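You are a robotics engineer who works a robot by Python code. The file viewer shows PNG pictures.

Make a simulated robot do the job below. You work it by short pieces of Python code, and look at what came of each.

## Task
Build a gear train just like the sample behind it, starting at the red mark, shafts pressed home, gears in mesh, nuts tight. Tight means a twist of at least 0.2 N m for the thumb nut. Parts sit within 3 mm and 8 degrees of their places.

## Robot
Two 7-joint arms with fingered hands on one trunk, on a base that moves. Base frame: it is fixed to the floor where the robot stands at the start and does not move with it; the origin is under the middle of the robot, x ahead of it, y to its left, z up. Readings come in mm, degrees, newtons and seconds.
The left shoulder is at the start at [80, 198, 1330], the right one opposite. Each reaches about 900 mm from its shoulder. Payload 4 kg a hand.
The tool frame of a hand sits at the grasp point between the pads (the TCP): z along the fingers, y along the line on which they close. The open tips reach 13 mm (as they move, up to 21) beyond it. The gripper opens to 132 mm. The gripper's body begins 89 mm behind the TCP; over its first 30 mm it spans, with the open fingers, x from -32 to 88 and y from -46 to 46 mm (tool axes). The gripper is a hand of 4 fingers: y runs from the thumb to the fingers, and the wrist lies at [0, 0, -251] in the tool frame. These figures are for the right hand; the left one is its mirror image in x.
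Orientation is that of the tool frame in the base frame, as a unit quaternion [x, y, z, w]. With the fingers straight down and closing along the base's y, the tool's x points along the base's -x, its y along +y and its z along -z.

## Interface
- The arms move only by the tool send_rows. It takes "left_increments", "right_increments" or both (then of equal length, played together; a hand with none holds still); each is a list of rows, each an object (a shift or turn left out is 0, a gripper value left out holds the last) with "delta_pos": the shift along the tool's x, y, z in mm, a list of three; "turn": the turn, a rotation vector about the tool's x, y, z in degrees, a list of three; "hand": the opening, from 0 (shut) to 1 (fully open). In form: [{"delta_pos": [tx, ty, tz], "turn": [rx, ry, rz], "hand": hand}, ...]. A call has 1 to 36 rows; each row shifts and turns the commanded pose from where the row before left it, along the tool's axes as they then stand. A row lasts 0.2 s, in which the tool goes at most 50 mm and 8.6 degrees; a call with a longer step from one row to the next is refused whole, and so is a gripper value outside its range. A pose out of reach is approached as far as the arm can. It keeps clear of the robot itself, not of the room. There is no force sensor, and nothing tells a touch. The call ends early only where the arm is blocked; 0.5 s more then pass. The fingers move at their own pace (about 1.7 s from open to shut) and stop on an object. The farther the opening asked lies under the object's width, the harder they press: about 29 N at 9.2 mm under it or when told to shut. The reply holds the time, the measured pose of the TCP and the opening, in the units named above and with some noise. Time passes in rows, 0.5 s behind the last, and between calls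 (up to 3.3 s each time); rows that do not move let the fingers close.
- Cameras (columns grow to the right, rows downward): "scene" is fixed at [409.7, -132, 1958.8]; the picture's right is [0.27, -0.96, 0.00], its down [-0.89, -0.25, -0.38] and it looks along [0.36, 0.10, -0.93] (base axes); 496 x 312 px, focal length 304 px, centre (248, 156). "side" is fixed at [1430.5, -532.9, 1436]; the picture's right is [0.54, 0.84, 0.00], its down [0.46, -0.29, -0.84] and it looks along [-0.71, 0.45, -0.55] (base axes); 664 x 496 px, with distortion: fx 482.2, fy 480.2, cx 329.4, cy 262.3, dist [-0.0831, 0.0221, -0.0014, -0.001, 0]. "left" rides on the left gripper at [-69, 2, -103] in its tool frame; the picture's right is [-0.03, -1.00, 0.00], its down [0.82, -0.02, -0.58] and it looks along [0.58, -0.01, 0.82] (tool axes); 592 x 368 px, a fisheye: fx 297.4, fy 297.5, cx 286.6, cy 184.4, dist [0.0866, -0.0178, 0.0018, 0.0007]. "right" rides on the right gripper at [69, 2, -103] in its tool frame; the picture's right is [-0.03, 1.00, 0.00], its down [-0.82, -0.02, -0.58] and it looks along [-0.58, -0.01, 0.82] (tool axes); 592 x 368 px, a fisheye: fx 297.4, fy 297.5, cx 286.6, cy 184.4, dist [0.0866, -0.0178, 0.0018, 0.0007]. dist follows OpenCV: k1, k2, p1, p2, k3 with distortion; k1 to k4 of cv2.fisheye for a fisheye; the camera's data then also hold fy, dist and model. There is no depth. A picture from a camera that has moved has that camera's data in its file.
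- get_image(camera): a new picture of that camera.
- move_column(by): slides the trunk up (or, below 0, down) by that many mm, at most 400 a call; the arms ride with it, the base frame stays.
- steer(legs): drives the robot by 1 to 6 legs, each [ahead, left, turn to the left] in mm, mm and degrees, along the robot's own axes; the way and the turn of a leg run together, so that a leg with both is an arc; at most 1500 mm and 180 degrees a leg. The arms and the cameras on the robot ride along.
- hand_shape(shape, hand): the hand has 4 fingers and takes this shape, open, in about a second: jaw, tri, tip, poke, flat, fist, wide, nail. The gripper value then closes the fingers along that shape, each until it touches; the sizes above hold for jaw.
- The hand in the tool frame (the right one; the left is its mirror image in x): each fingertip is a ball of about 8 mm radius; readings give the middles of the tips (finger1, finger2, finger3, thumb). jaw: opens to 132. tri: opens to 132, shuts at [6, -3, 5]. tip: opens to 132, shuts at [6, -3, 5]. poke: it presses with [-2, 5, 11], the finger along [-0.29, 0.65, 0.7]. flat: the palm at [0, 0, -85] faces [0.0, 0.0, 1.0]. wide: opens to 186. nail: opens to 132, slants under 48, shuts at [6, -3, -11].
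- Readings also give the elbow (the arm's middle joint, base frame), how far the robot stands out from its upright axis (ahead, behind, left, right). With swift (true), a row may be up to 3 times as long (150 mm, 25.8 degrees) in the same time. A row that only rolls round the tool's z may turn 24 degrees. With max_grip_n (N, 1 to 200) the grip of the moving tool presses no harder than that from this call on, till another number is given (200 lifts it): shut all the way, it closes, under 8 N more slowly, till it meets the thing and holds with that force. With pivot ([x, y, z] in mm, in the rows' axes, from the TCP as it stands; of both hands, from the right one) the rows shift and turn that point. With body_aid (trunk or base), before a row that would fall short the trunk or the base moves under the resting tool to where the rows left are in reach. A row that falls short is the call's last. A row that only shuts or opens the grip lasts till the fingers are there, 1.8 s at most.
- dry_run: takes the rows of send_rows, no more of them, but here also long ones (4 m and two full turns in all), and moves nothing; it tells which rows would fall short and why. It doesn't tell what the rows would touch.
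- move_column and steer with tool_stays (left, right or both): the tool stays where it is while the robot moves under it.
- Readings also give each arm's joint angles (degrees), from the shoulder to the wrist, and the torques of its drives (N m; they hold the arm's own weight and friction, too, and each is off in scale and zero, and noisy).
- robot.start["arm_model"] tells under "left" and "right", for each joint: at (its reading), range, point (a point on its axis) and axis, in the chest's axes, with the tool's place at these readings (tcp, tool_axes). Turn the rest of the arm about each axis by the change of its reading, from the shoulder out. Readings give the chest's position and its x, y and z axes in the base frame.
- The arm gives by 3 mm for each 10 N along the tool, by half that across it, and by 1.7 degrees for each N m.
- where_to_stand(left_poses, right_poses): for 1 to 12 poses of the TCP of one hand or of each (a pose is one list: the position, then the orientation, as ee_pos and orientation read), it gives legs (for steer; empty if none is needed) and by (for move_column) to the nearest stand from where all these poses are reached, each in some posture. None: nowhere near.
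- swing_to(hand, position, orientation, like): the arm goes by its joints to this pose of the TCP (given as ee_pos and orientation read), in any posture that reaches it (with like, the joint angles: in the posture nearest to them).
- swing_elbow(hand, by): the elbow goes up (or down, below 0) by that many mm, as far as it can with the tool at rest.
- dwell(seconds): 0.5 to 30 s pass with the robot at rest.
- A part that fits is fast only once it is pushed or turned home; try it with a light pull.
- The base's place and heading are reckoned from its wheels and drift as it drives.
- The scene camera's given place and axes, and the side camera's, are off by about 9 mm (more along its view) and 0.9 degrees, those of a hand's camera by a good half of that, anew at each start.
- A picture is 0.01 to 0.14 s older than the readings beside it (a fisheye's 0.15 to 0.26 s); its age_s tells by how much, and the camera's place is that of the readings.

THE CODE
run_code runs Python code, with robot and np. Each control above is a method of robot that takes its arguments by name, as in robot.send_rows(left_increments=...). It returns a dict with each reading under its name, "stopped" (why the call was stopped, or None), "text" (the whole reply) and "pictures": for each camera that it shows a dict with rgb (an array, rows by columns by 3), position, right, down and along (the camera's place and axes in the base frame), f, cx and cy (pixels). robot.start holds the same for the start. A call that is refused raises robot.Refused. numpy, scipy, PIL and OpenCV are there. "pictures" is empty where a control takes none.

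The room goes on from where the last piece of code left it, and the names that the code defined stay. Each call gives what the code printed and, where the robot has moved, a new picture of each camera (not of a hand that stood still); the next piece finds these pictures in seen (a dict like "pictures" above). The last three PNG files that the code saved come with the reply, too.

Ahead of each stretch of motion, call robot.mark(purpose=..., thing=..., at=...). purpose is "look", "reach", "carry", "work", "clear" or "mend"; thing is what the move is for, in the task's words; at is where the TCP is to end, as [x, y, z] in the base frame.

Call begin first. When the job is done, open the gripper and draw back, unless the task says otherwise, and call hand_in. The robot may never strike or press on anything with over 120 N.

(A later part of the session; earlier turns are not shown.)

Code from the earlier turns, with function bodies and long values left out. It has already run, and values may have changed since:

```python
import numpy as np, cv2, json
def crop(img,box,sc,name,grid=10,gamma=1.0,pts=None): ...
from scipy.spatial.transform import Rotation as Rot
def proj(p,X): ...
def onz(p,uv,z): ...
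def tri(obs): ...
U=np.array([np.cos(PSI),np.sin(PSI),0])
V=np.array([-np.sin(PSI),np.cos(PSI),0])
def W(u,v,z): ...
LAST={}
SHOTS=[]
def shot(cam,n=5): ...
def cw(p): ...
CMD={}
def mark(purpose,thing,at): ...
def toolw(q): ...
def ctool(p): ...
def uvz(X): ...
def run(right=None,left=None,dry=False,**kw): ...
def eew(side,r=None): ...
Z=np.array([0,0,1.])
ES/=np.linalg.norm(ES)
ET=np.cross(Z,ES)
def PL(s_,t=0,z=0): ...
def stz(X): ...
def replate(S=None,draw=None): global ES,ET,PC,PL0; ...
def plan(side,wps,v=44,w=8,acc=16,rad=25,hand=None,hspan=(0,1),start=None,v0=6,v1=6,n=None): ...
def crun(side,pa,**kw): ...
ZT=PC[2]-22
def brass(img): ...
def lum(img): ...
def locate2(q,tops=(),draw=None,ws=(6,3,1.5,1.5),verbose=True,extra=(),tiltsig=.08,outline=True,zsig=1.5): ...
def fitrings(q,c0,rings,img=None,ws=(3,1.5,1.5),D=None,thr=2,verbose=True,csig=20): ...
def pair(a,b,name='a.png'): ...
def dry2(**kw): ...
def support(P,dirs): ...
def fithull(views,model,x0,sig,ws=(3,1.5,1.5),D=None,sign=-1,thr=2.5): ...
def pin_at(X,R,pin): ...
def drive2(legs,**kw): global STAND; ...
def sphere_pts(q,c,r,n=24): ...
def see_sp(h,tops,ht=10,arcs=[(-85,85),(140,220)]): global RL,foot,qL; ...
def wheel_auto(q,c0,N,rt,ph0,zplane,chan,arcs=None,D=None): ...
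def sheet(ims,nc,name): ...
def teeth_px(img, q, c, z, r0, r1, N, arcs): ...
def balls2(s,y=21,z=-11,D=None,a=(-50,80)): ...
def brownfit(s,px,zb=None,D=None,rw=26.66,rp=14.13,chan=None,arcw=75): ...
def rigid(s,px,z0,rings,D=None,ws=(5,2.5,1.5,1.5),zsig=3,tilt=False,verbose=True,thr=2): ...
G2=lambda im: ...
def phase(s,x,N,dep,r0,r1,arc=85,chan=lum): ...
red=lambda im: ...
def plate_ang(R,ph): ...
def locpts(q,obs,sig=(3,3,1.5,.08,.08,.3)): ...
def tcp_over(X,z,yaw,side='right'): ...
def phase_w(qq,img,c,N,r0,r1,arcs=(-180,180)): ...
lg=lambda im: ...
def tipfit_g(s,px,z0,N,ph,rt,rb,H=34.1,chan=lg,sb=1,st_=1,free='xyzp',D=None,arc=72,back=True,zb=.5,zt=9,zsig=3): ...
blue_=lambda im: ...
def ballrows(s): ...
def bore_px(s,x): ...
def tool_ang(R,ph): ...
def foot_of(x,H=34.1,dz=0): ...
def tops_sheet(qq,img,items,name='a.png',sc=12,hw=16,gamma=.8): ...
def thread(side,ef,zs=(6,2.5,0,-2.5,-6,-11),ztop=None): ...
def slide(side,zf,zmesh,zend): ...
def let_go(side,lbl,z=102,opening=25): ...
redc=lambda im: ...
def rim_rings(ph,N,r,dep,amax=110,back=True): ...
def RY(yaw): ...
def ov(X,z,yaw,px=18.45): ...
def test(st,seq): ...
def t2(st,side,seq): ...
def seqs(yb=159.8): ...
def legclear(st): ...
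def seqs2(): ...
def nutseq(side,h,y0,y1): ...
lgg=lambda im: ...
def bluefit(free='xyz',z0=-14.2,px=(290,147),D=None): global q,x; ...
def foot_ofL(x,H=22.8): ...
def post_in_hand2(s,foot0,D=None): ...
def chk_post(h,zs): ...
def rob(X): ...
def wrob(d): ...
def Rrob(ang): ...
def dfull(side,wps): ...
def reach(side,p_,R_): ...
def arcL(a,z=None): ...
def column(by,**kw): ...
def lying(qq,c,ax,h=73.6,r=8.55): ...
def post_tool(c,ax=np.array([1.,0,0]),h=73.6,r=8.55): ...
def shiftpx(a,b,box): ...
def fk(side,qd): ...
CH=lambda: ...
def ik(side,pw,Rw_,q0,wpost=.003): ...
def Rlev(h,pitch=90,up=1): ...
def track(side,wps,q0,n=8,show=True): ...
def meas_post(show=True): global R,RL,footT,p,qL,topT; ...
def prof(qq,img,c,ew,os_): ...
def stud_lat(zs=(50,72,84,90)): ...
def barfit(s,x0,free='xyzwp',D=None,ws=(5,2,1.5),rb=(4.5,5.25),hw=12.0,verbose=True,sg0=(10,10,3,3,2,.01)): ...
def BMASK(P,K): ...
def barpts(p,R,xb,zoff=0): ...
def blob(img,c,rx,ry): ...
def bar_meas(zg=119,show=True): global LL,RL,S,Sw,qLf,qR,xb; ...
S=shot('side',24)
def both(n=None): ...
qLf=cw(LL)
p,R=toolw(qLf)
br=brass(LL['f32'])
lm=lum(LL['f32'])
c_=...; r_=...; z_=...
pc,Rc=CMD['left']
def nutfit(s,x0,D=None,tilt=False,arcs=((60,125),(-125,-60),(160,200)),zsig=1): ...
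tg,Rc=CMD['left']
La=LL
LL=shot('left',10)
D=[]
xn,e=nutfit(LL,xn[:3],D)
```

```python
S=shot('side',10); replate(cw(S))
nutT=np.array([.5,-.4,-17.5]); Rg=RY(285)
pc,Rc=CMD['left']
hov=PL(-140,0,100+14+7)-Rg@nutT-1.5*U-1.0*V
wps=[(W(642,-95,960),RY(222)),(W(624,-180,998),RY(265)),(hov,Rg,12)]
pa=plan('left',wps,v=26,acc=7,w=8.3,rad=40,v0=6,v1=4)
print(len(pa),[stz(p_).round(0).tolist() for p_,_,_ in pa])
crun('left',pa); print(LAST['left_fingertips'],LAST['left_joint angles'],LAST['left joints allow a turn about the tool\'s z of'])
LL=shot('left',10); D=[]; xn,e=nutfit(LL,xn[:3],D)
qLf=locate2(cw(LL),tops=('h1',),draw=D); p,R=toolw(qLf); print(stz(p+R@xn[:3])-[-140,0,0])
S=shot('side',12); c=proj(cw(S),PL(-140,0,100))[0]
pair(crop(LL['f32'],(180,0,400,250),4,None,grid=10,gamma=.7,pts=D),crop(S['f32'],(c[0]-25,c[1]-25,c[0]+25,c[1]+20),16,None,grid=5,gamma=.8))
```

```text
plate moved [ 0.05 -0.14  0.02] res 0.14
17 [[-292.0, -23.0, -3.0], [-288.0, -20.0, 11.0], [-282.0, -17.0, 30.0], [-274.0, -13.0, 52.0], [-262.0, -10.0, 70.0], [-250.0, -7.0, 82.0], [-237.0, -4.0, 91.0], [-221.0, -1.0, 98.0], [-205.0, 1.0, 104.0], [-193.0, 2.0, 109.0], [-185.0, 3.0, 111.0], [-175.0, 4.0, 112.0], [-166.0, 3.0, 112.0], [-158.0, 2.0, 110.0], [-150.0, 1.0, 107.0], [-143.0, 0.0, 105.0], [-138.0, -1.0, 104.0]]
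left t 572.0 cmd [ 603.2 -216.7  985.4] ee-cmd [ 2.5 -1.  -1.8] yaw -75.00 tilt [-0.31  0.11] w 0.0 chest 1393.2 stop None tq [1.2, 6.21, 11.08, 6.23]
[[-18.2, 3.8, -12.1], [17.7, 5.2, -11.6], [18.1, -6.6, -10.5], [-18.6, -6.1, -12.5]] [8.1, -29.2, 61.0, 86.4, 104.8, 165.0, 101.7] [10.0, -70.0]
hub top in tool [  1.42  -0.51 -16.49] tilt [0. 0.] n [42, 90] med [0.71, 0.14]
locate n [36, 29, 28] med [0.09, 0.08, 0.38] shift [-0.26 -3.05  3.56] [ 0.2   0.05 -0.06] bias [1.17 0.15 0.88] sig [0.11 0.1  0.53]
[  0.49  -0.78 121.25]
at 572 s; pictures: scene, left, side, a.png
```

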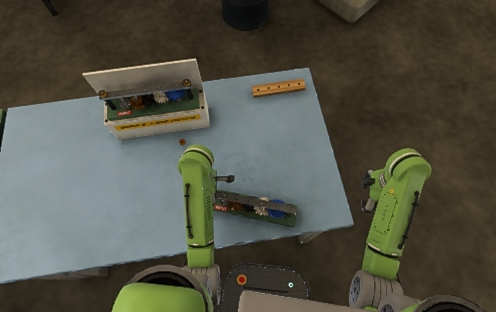

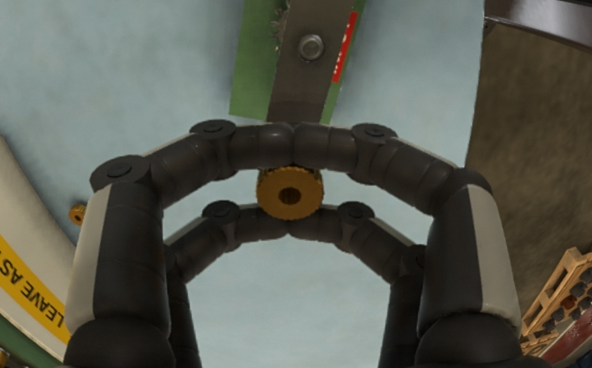

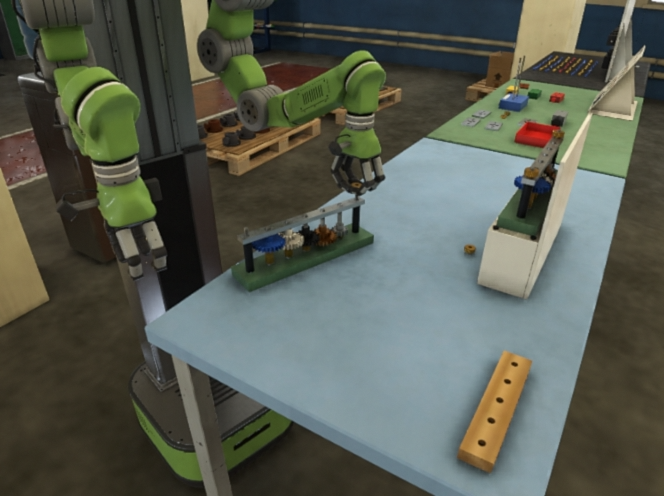

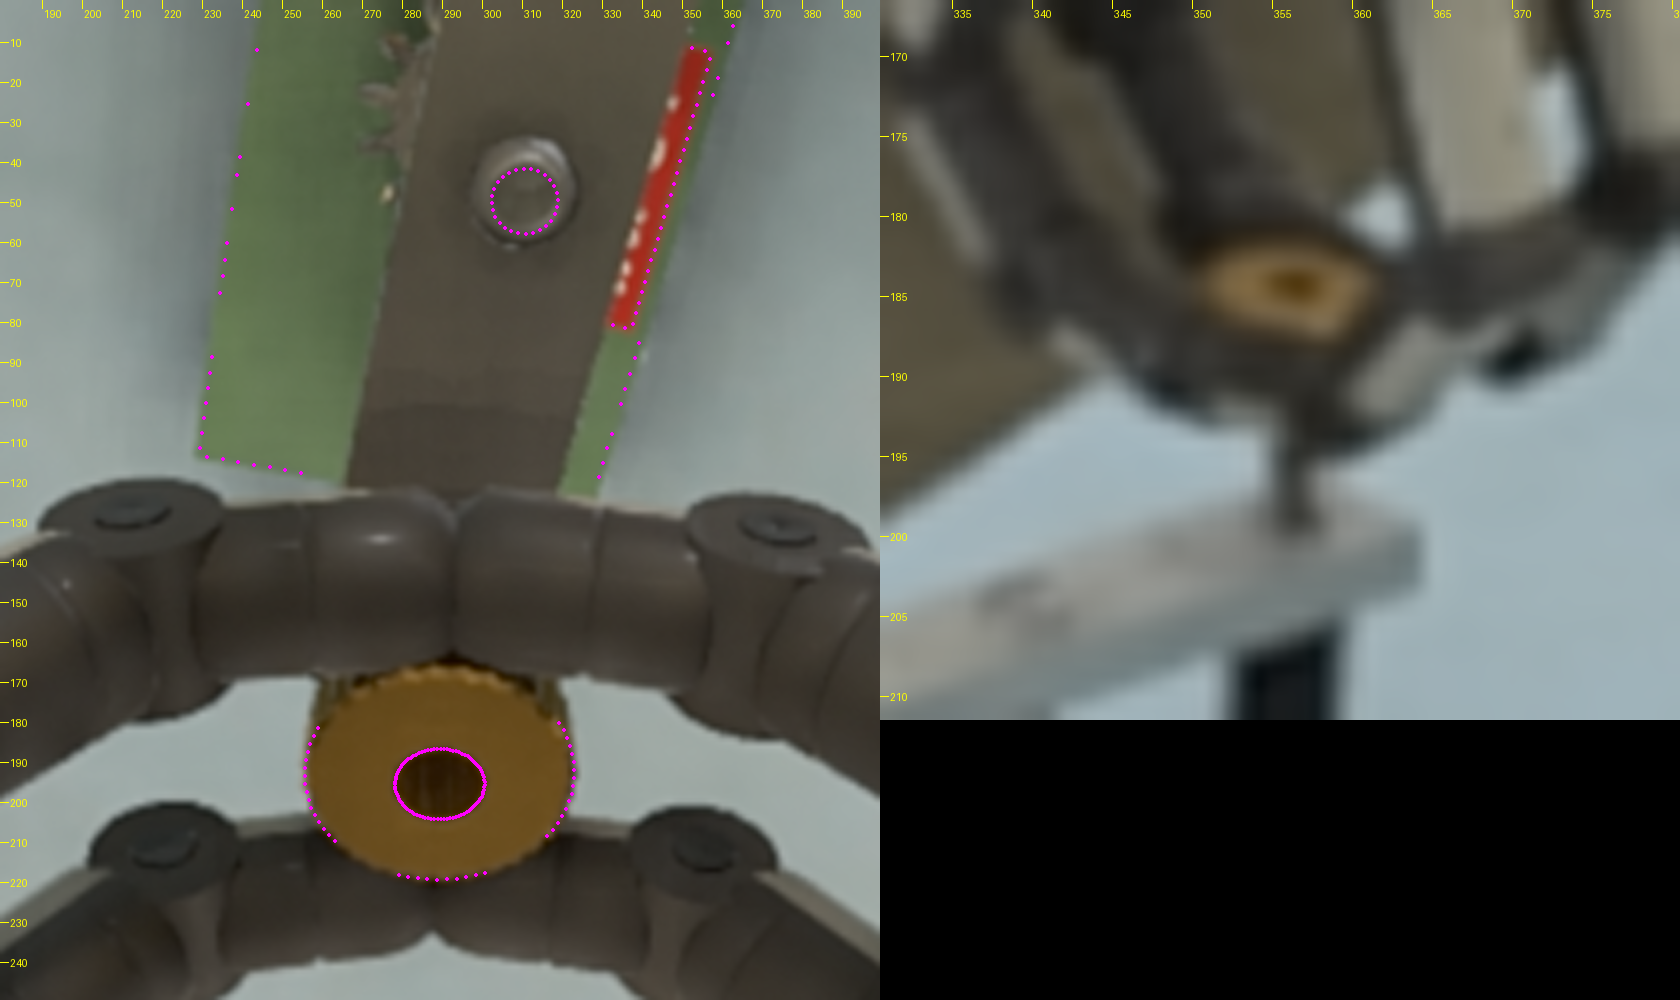

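```python
def side_off(S,s_,z,rx=3,ry=2):
    Sw=cw(S); c0=proj(Sw,PL(s_,0,z))[0]; c=blob(lum(S['f32']),c0,rx,ry); d=PL(s_)-Sw['position']; d[2]=0; d/=np.linalg.norm(d); ew=np.cross(d,Z); ew*=np.sign(ew@Sw['right']); J=np.c_[proj(Sw,PL(s_,0,z)+ew)[0]-c0,proj(Sw,PL(s_,0,z+1))[0]-c0]
    return c.round(1),np.linalg.solve(J,c-c0).round(2),np.round([ew@ES,ew@ET],2)
print(side_off(S,-140,121),np.linalg.solve(np.c_[proj(cw(S),PL(-140.76,.65,121))[0]-proj(cw(S),PL(-140,0,121))[0],proj(cw(S),PL(-140,0,122))[0]-proj(cw(S),PL(-140,0,121))[0]],np.array([356.3,184.3])-proj(cw(S),PL(-140,0,121))[0]))
print('nut',stz(p+R@nutT)-[-140,0,0],'tool z',stz(p)[2],stz(eew('left')[0]))
pc,Rc=CMD['left']
for dz in(0,8,16,25):
    print(dz,dry2(left=[(pc-dz*Z,Rc)]+[(pc-dz*Z,RY(y)) for y in range(265,0,-20)])[:150])
print(dry2(left=[(pc-8*Z,RY(y)) for y in (285,305,325,335,345)])[:150])
```

```text
(array([357.8, 182.9]), array([2.45, 1.48]), array([-0.76,  0.65])) [-0.65738807 -2.10728254]
nut [  1.37  -0.49 122.26] tool z 104.76 [-138.13    2.16  101.72]
0 every row is in reach
8 every row is in reach
16 every row is in reach
25 every row is in reach
every row is in reach
at 572 s; pictures: scene, side
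```

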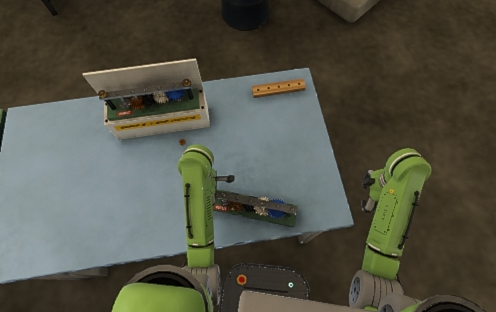

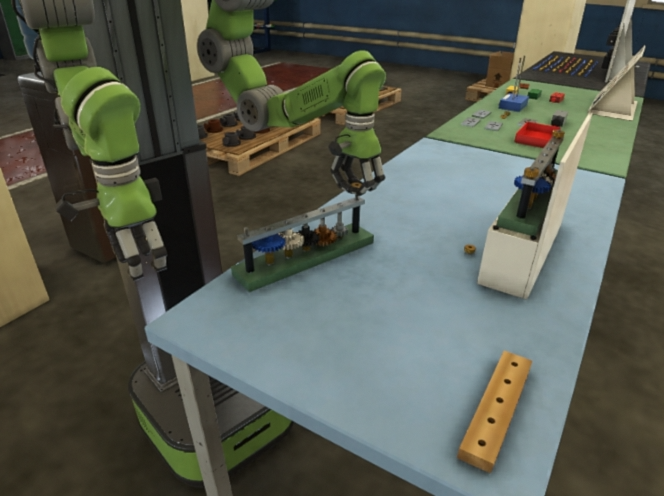

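```python
pc,Rc=CMD['left']; d=-.8*ES+.55*ET
run(left=[(pc+d*f-dz*Z,Rc,None) for f,dz in((.8,1.5),(1,3.2),(1,4.8),(1,6.2),(1,7.5))]); print(LAST['left_fingertips'],LAST['left_joint angles'],LAST['left joints allow a turn about the tool\'s z of'])
La=LL; LL=shot('left',10); D=[]; xn,e=nutfit(LL,nutT,D,zsig=.1)
qLf=locate2(cw(LL),tops=('h1',),draw=D); p,R=toolw(qLf); print(stz(p+R@nutT)-[-140,0,0],stz(eew('left')[0]))
S=shot('side',12)
pair(crop(LL['f32'],(220,100,360,250),6,None,grid=10,gamma=.7,pts=D),crop(S['f32'],(c[0]-25,c[1]-25,c[0]+25,c[1]+20),16,None,grid=5,gamma=.8))
```

```text
left t 573.5 cmd [ 604.  -216.2  977.9] ee-cmd [ 2.6  0.3 -1.2] yaw -75.16 tilt [-0.46 -0.09] w 0.0 chest 1397.0 stop None tq [1.35, 6.41, 10.56, 6.51]
[[-18.2, 3.8, -12.1], [17.7, 5.2, -11.6], [18.1, -6.6, -10.5], [-18.6, -6.1, -12.5]] [8.3, -29.9, 61.2, 84.9, 111.1, 158.2, 107.6] [60.0, -70.0]
hub top in tool [  1.34  -0.51 -16.59] tilt [0. 0.] n [42, 90] med [0.72, 0.14]
locate n [37, 27, 26] med [0.11, 0.08, 0.23] shift [ 1.72 -0.81  3.15] [-0.05  0.04  0.09] bias [1.05 0.09 0.55] sig [0.12 0.11 0.63]
[  0.85   0.79 114.2 ] [-140.13    2.31   94.82]
at 573 s; pictures: scene, left, side, a.png
```

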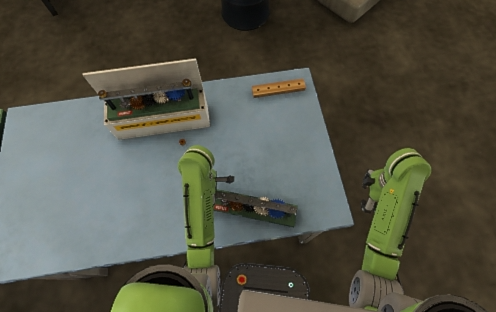

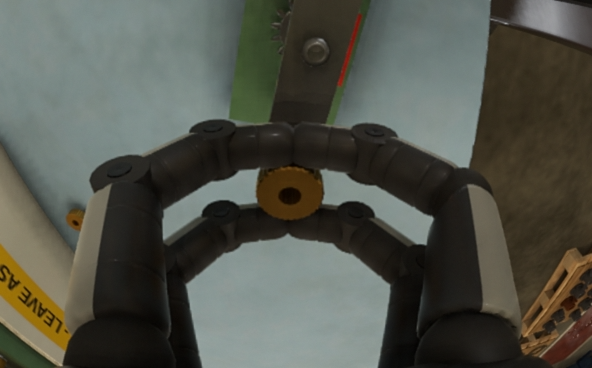

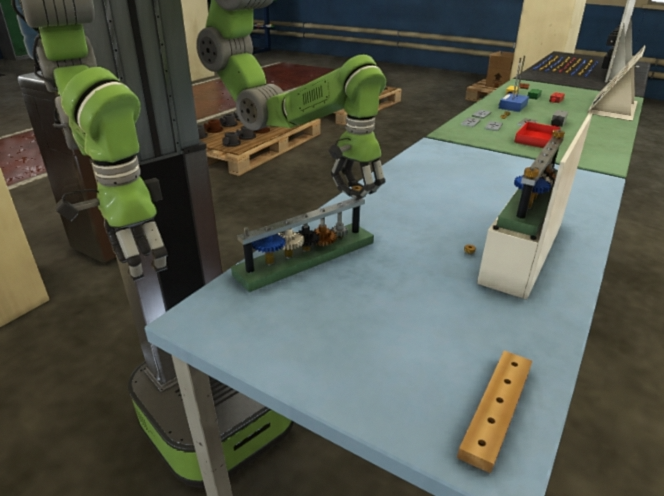

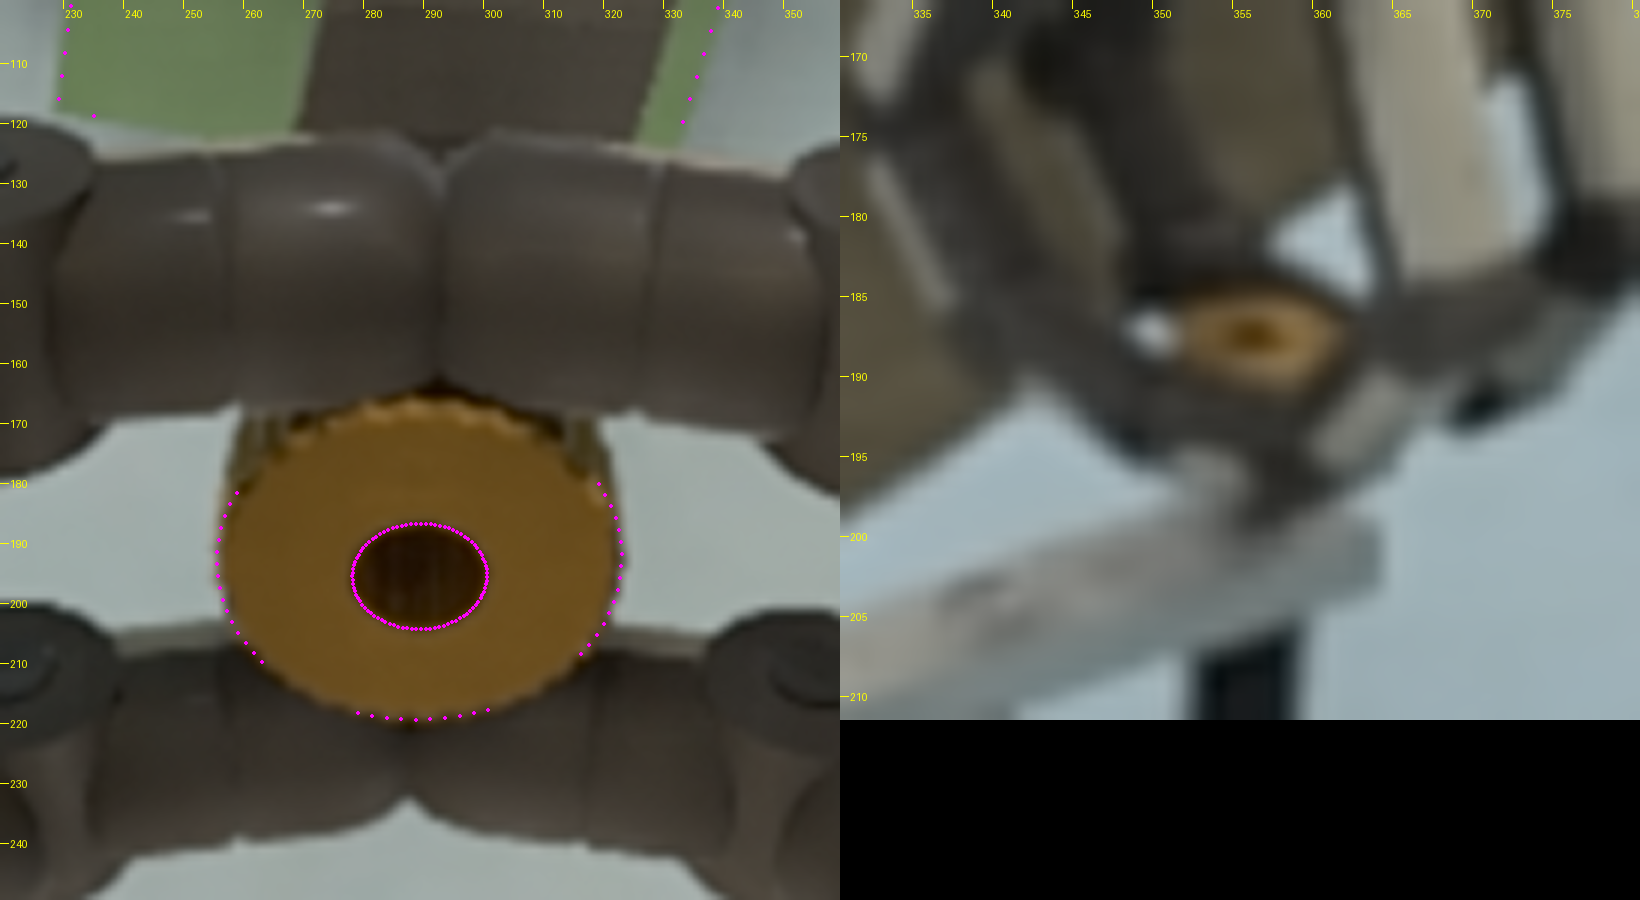

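```python
def nutpx(s,c0=(289.3,195.4)):
    return blob(lum(s['f32']),np.array(c0),16,13)
print(nutpx(La),nutpx(LL))
pc,Rc=CMD['left']; d=-.2*ES-.4*ET
run(left=[(pc+d-dz*Z,Rc,None) for dz in(1,2,3)]); print(LAST['left_fingertips'],LAST['left_joint angles'],LAST['left joints allow a turn about the tool\'s z of'])
La=LL; LL=shot('left',10); D=[]; xn,e=nutfit(LL,nutT,D,zsig=.1); print(nutpx(LL))
qLf=locate2(cw(LL),tops=('h1',),draw=D); p,R=toolw(qLf); print(stz(p+R@nutT)-[-140,0,0],stz(eew('left')[0]))
S=shot('side',12)
pair(crop(LL['f32'],(220,100,360,250),6,None,grid=10,gamma=.7,pts=D),crop(S['f32'],(c[0]-25,c[1]-25,c[0]+25,c[1]+20),16,None,grid=5,gamma=.8))
```

```text
[289.47586854 195.4193603 ] [289.42346236 195.44818604]
left t 574.5 cmd [ 603.7 -215.9  974.9] ee-cmd [ 3.3  0.2 -1.3] yaw -75.09 tilt [-0.41  0.06] w 0.0 chest 1396.9 stop None tq [1.21, 6.08, 10.86, 6.84]
[[-18.2, 3.8, -12.1], [17.7, 5.2, -11.6], [18.1, -6.6, -10.5], [-17.6, -6.1, -12.1]] [8.3, -32.5, 65.2, 81.6, 116.0, 152.6, 112.5] [40.0, -70.0]
hub top in tool [  1.43  -0.54 -16.11] tilt [-0.  0.] n [42, 90] med [0.67, 0.12]
[289.60761615 194.80413742]
locate n [30, 27, 28] med [0.11, 0.06, 0.32] shift [ 1.21 -2.37  1.54] [ 0.05  0.04 -0.02] bias [1.   0.06 0.98] sig [0.13 0.13 0.77]
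[7.8000e-01 9.0000e-02 1.1076e+02] [-140.49    2.66   91.72]
at 574 s; pictures: scene, side, a.png
```

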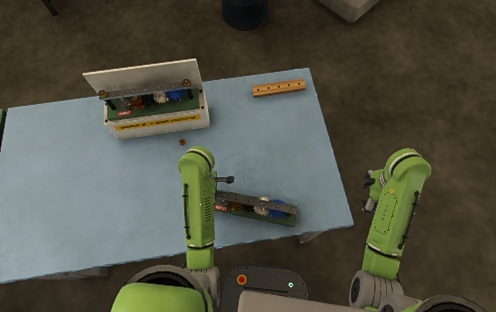

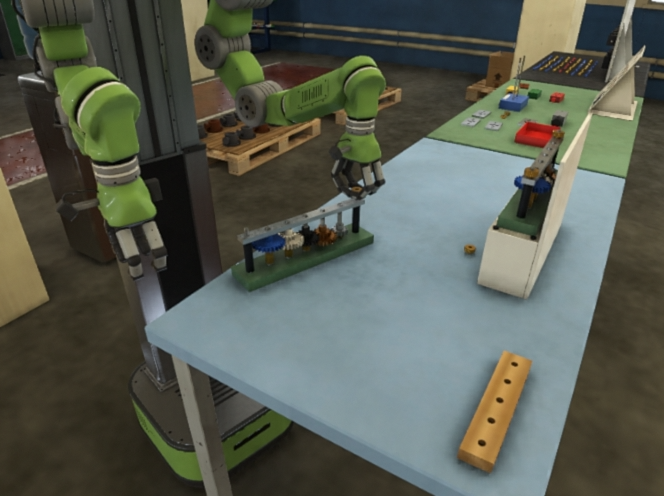

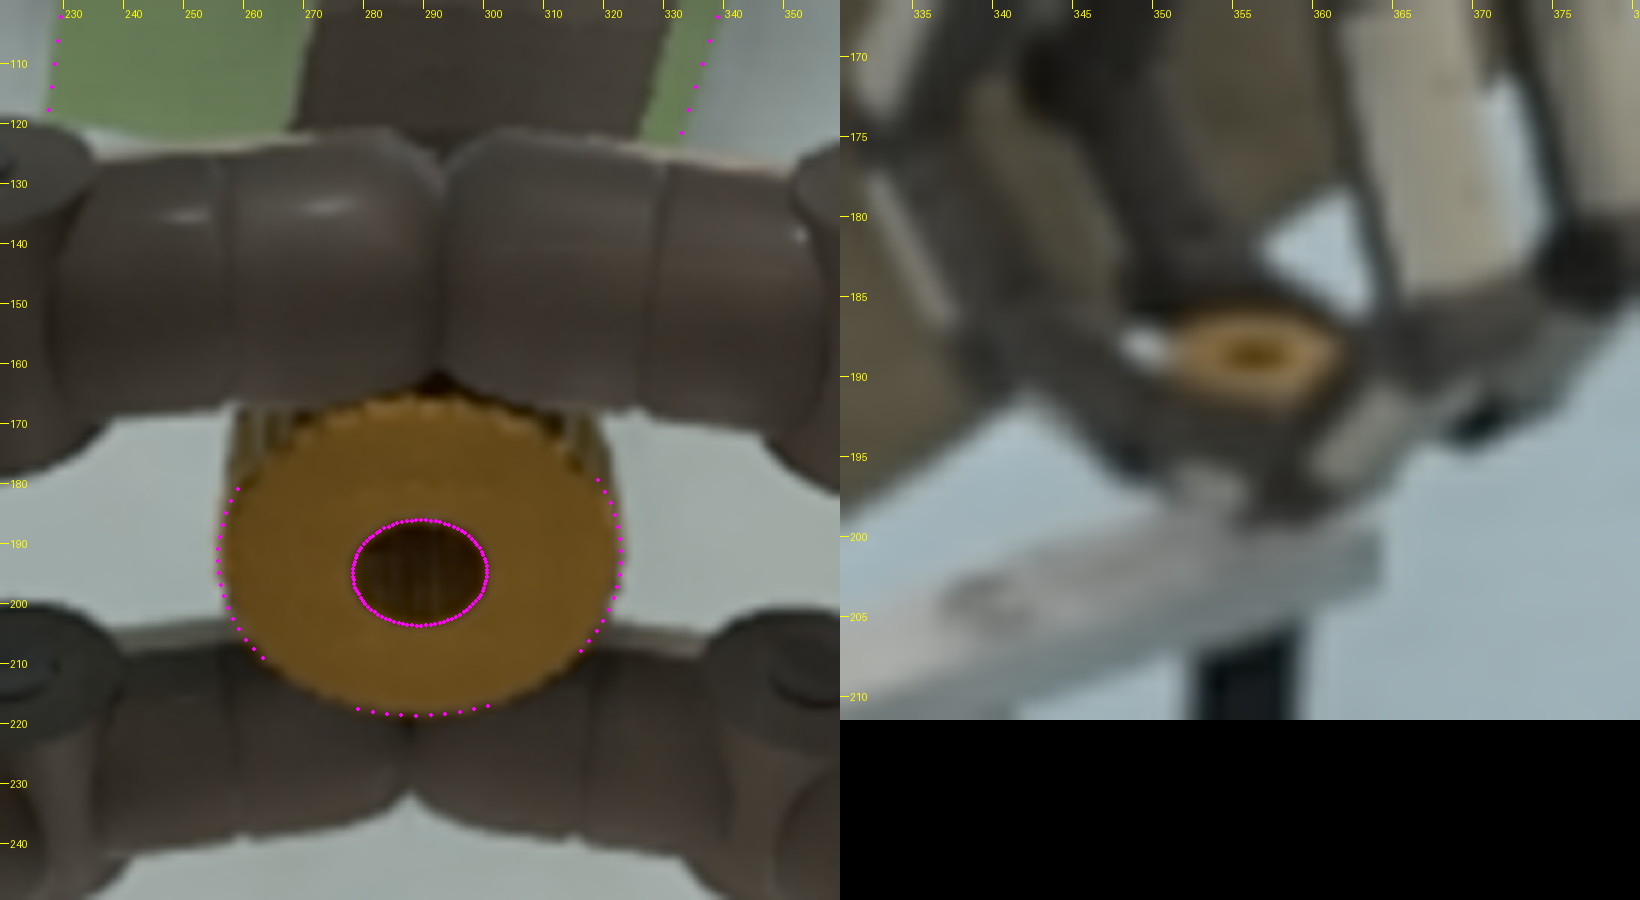

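```python
def nstat(show=False):
    global LL,S,qLf,p,R
    LL=shot('left',8); px=nutpx(LL); S=shot('side',10); print('bore px',px.round(2),'ee z',stz(eew('left')[0]).round(1),'tq',LAST['left_joint torques'],LAST['left_fingertips'])
    return px
px0=nutpx(LL)
pc,Rc=CMD['left']
run(left=[(pc-.15*ES-dz*Z,Rc,None) for dz in(1,2,3)]); px=nstat()
pair(crop(LL['f32'],(220,100,360,250),6,None,grid=10,gamma=.7),crop(S['f32'],(c[0]-25,c[1]-25,c[0]+25,c[1]+20),16,None,grid=5,gamma=.8))
```

```text
left t 575.5 cmd [ 603.8 -215.7  971.9] ee-cmd [ 2.9  0.4 -1.4] yaw -75.09 tilt [-0.41  0.06] w 0.0 chest 1396.9 stop None tq [1.2, 6.59, 10.91, 6.78]
bore px [289.6  193.97] ee z [-140.8    2.2   88.6] tq [1.2, 6.59, 10.91, 6.78, -0.24, -0.22, 0.06] [[-18.2, 3.8, -12.1], [17.7, 5.2, -11.6], [18.1, -6.6, -10.5], [-17.7, -5.4, -11.8]]
at 576 s; pictures: scene, left, side, a.png
```

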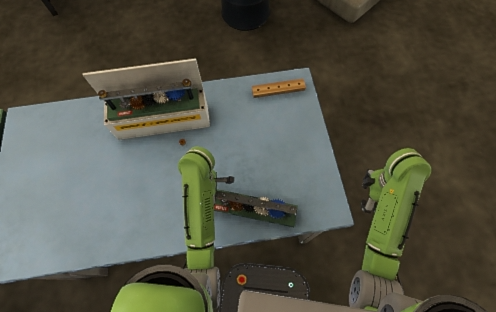

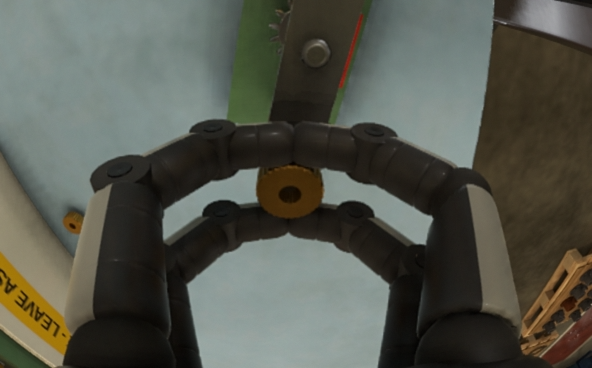

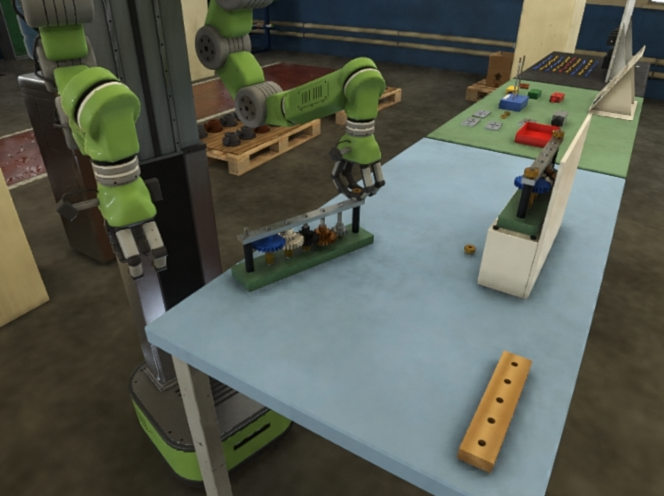

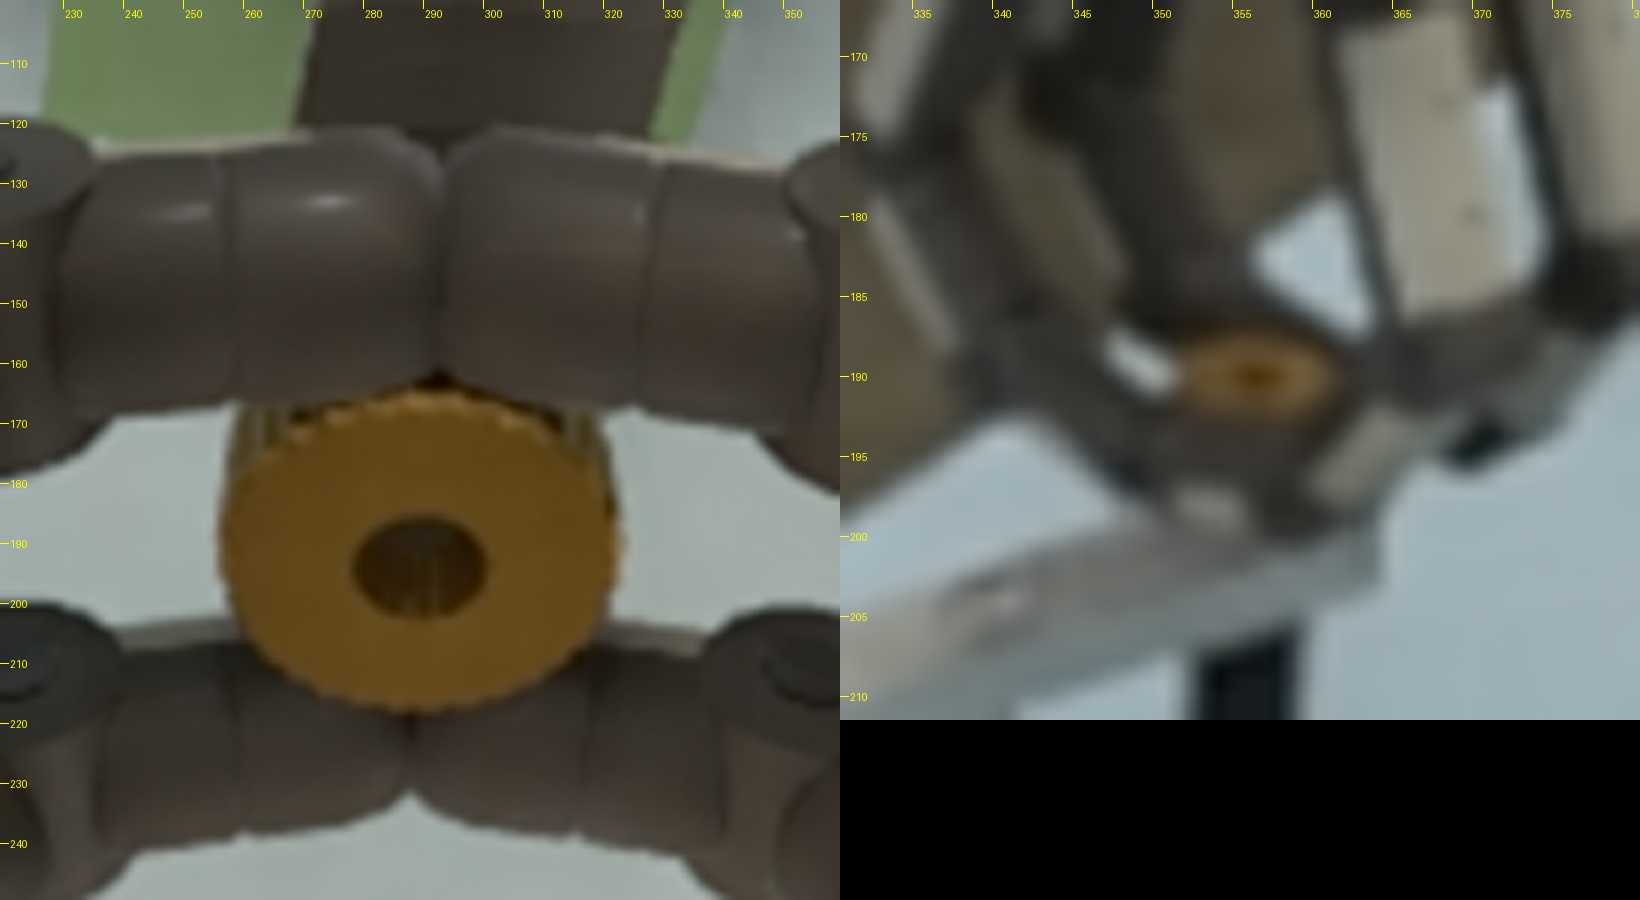

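```python
pc,Rc=CMD['left']
run(left=[(pc+.6*ES-dz*Z,Rc,None) for dz in(1.2,2.4,3.5)]); px=nstat()
pair(crop(LL['f32'],(220,100,360,250),6,None,grid=10,gamma=.7),crop(S['f32'],(c[0]-25,c[1]-25,c[0]+25,c[1]+20),16,None,grid=5,gamma=.8))
```

```text
left t 576.6 cmd [ 603.5 -216.3  968.4] ee-cmd [ 3.8 -0.6 -1.1] yaw -75.09 tilt [-0.41  0.06] w 0.0 chest 1397.0 stop None tq [1.38, 5.77, 10.91, 6.08]
bore px [289.34 195.58] ee z [-139.5    3.3   85.4] tq [1.38, 5.77, 10.91, 6.08, -0.42, -0.09, 0.0] [[-18.5, 3.1, -11.6], [17.7, 5.2, -11.6], [18.1, -6.6, -10.5], [-17.8, -5.3, -10.4]]
at 577 s; pictures: scene, side, a.png
```

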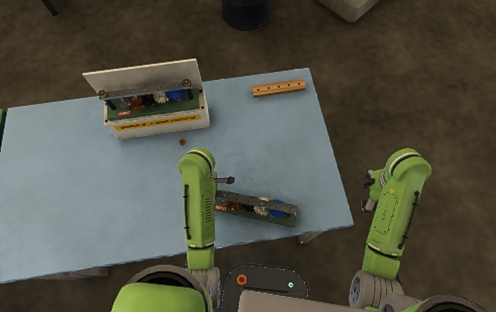

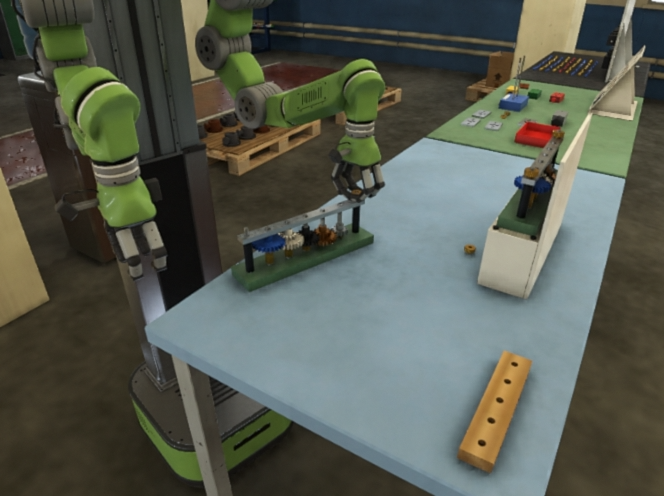

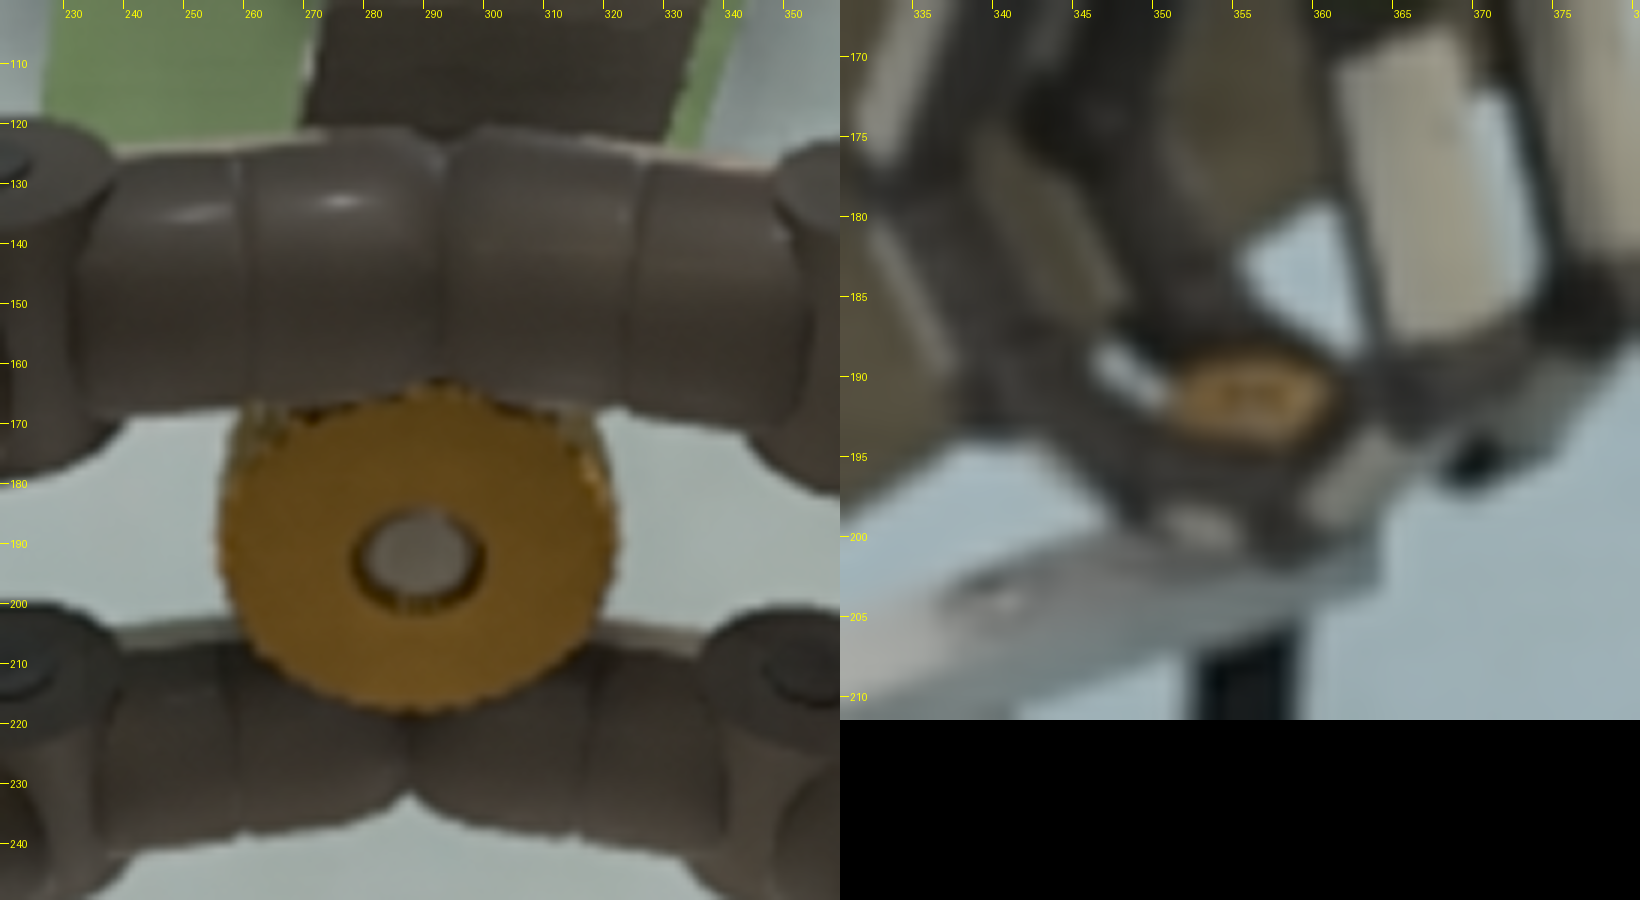

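```python
pc,Rc=CMD['left']
run(left=[(pc-dz*Z,Rc,None) for dz in(1,2,3)]); px=nstat()
pair(crop(LL['f32'],(220,100,360,250),6,None,grid=10,gamma=.7),crop(S['f32'],(c[0]-25,c[1]-25,c[0]+25,c[1]+20),16,None,grid=5,gamma=.8))
```

```text
left t 577.7 cmd [ 603.5 -216.3  965.4] ee-cmd [ 2. -1.  0.] yaw -75.09 tilt [-0.41  0.06] w 0.0 chest 1397.0 stop None tq [1.09, 5.47, 9.76, 6.08]
bore px [289.41 199.68] ee z [-138.5    1.8   83.5] tq [1.09, 5.47, 9.76, 6.08, -0.16, -0.13, 0.09] [[-18.5, 3.1, -11.6], [18.4, 5.7, -10.8], [17.7, -5.2, -11.0], [-17.8, -5.3, -10.4]]
at 578 s; pictures: scene, side, a.png
```

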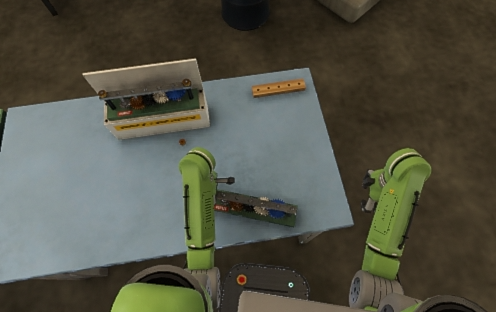

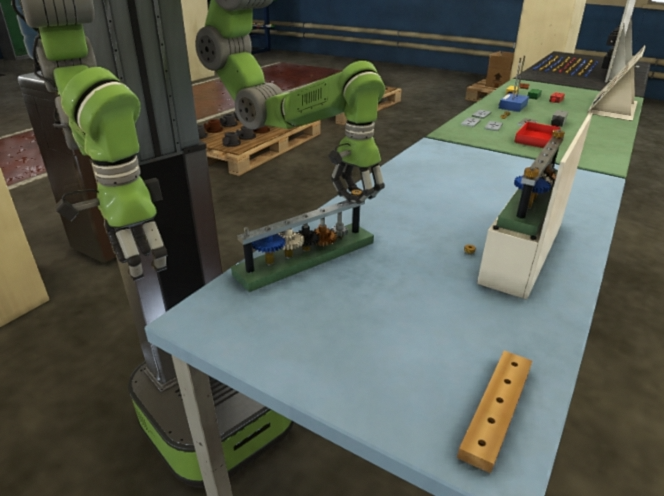

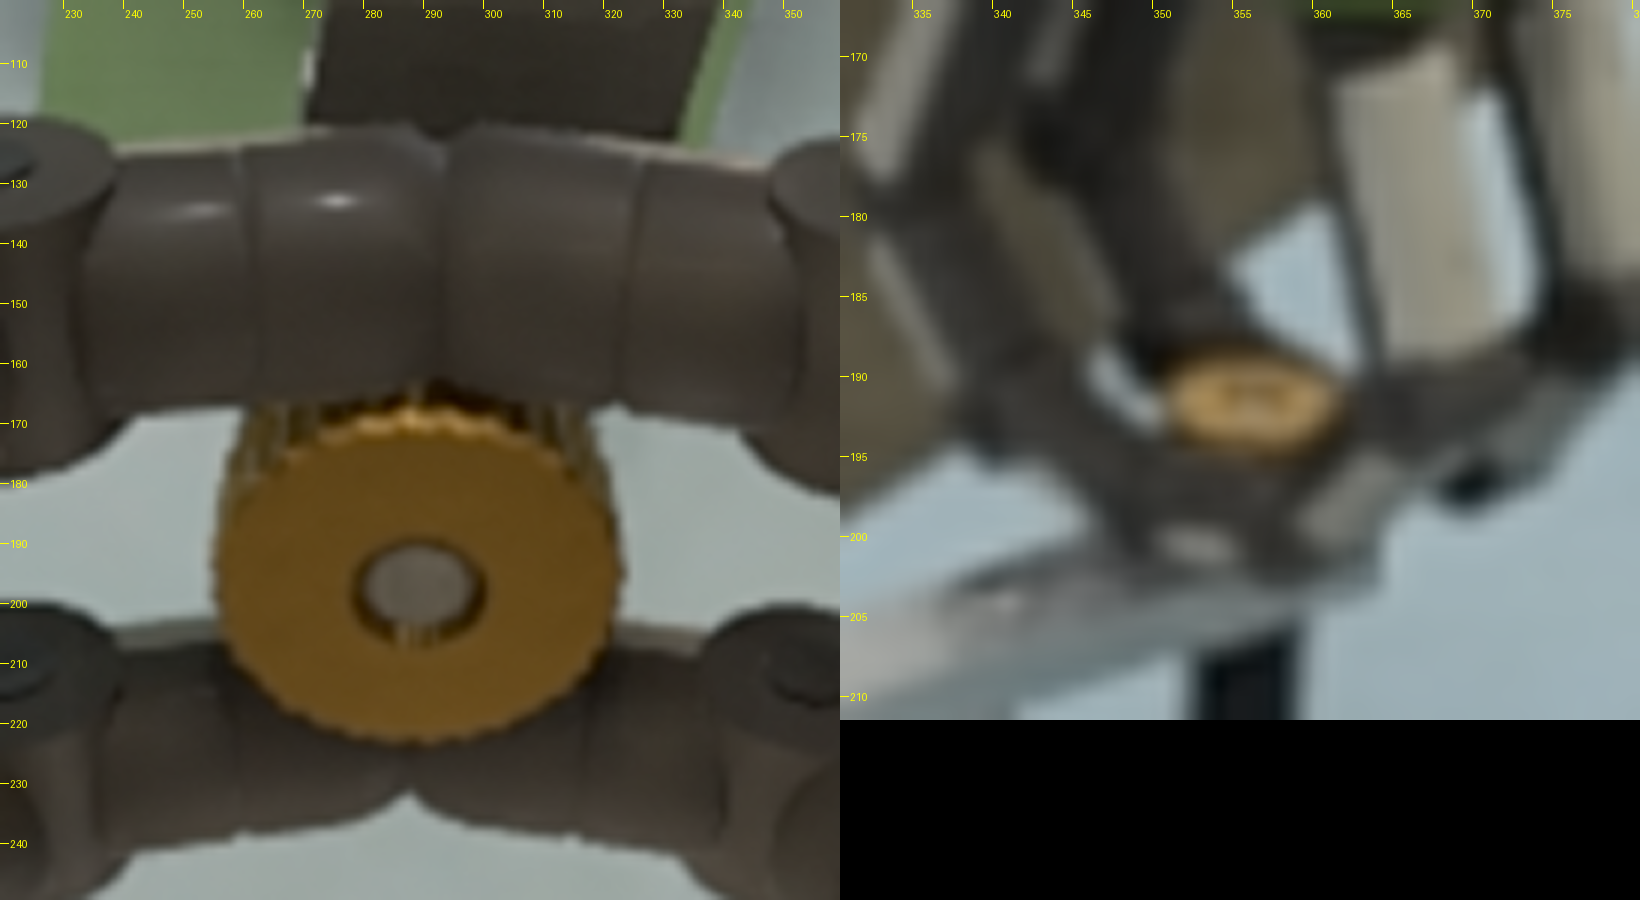

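```python
def yaw_of(R): return (np.degrees(np.arctan2(R[:,0]@V,R[:,0]@U))+204.4)
def roll_rows(side,ang,step=23.9,start=None,first=12,last=10):
    """pure rolls about the tool's z (positive = clockwise from above)"""
    p0,R0=CMD[side] if start is None else start; a=abs(ang)
    if a<=first+last: st=[a/2,a/2]
    else: n=int(np.ceil((a-first-last)/step)); st=[first]+[(a-first-last)/n]*n+[last]
    return [(p0,R0@Rot.from_euler('z',np.sign(ang)*c_,degrees=True).as_matrix(),None) for c_ in np.cumsum(st)]
def studpx(s,c0):
    im=s['f32']; g=-(im[:,:,2]/(im[:,:,0]+5)); return blob(g,np.array(c0,float),15,13)
print(studpx(LL,(289,197)))
mark('work','thumb nut, left stud',CMD['left'][0])
pa=roll_rows('left',268); print(len(pa))
crun('left',pa); print(LAST['left_joint angles'])
px=nstat(); replate(cw(S))
pair(crop(LL['f32'],(220,100,360,250),6,None,grid=10,gamma=.7),crop(S['f32'],(c[0]-25,c[1]-25,c[0]+25,c[1]+20),16,None,grid=5,gamma=.8))
```

```text
[289.22514392 197.33963626]
13
left t 580.5 cmd [ 603.5 -216.3  965.4] ee-cmd [ 2.1 -0.6 -0.5] yaw 66.82 tilt [-0.37  0.19] w 0.0 chest 1391.7 stop stopped in row 12 (right hand): the arm was blocked; the commanded pose is now the measured one tq [3.48, 5.4, 12.65, 7.18]
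t: 580.5
left_ee_pos: [617.5, 43.2, 964.9]
left_orientation: [-0.574, 0.819, 0.002, -0.003]
left_width: 0.0
left_shape: nail
left_fingertips: [[-18.5, 3.1, -11.6], [18.1, 5.4, -10.3], [17.7, -6.3, -10.3], [-17.8, -5.3, -10.4]]
left_joint angles: [8.1, -47.5, 91.6, 59.0, 133.0, 129.9, -88.3]
left_joint torques: [3.48, 5.4, 12.65, 7.18, 0.1, -0.1, 0.03]
left_elbow: [332.7, -63.0, 1180.8]
right_ee_pos: [756.0, -446.8, 1021.3]
right_orientation: [0.745, -0.667, -0.004, -0.002]
right_width: 33.5
right_shape: nail
right_fingertips: [[17.7, 25.8, -10.3], [-18.3, 25.0, -11.1], [-17.5, -24.9, -10.8], [18.5, -26.8, -11.2]]
right_joint angles: [11.8, -35.9, 87.6, 62.6, 116.5, 152.4, -68.6]
right_joint torques: [0.52, 6.81, 12.75, 6.29, -0.09, 0.11, -0.03]
right_elbow: [461.1, -455.7, 1177.4]
left joints allow a turn about the tool's z of: [80.0, -280.0]
trunk travel left (down, up): [-801.0, 39.0]
robot x, y, heading: [282.6, -282.4, 13.1]
stands out: [499.0, 275.0, 329.0, 363.0]
chest position: [285.0, -283.2, 1391.7]
chest axes: [[0.9735, 0.2285, -0.0013], [-0.2285, 0.9735, -0.0002], [0.0013, 0.0005, 1.0]]
stopped in row 12 (right hand): the arm was blocked; the commanded pose is now the measured one
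[8.1, -47.5, 91.6, 59.0, 133.0, 129.9, -88.3]
bore px [287.42 202.01] ee z [-138.9    1.8   83. ] tq [3.48, 5.4, 12.65, 7.18, 0.1, -0.1, 0.03] [[-18.5, 3.1, -11.6], [18.1, 5.4, -10.3], [17.7, -6.3, -10.3], [-17.8, -5.3, -10.4]]
plate moved [-0.11  0.12 -0.02] res 0.15
at 580 s; pictures: scene, left, side, a.png
```

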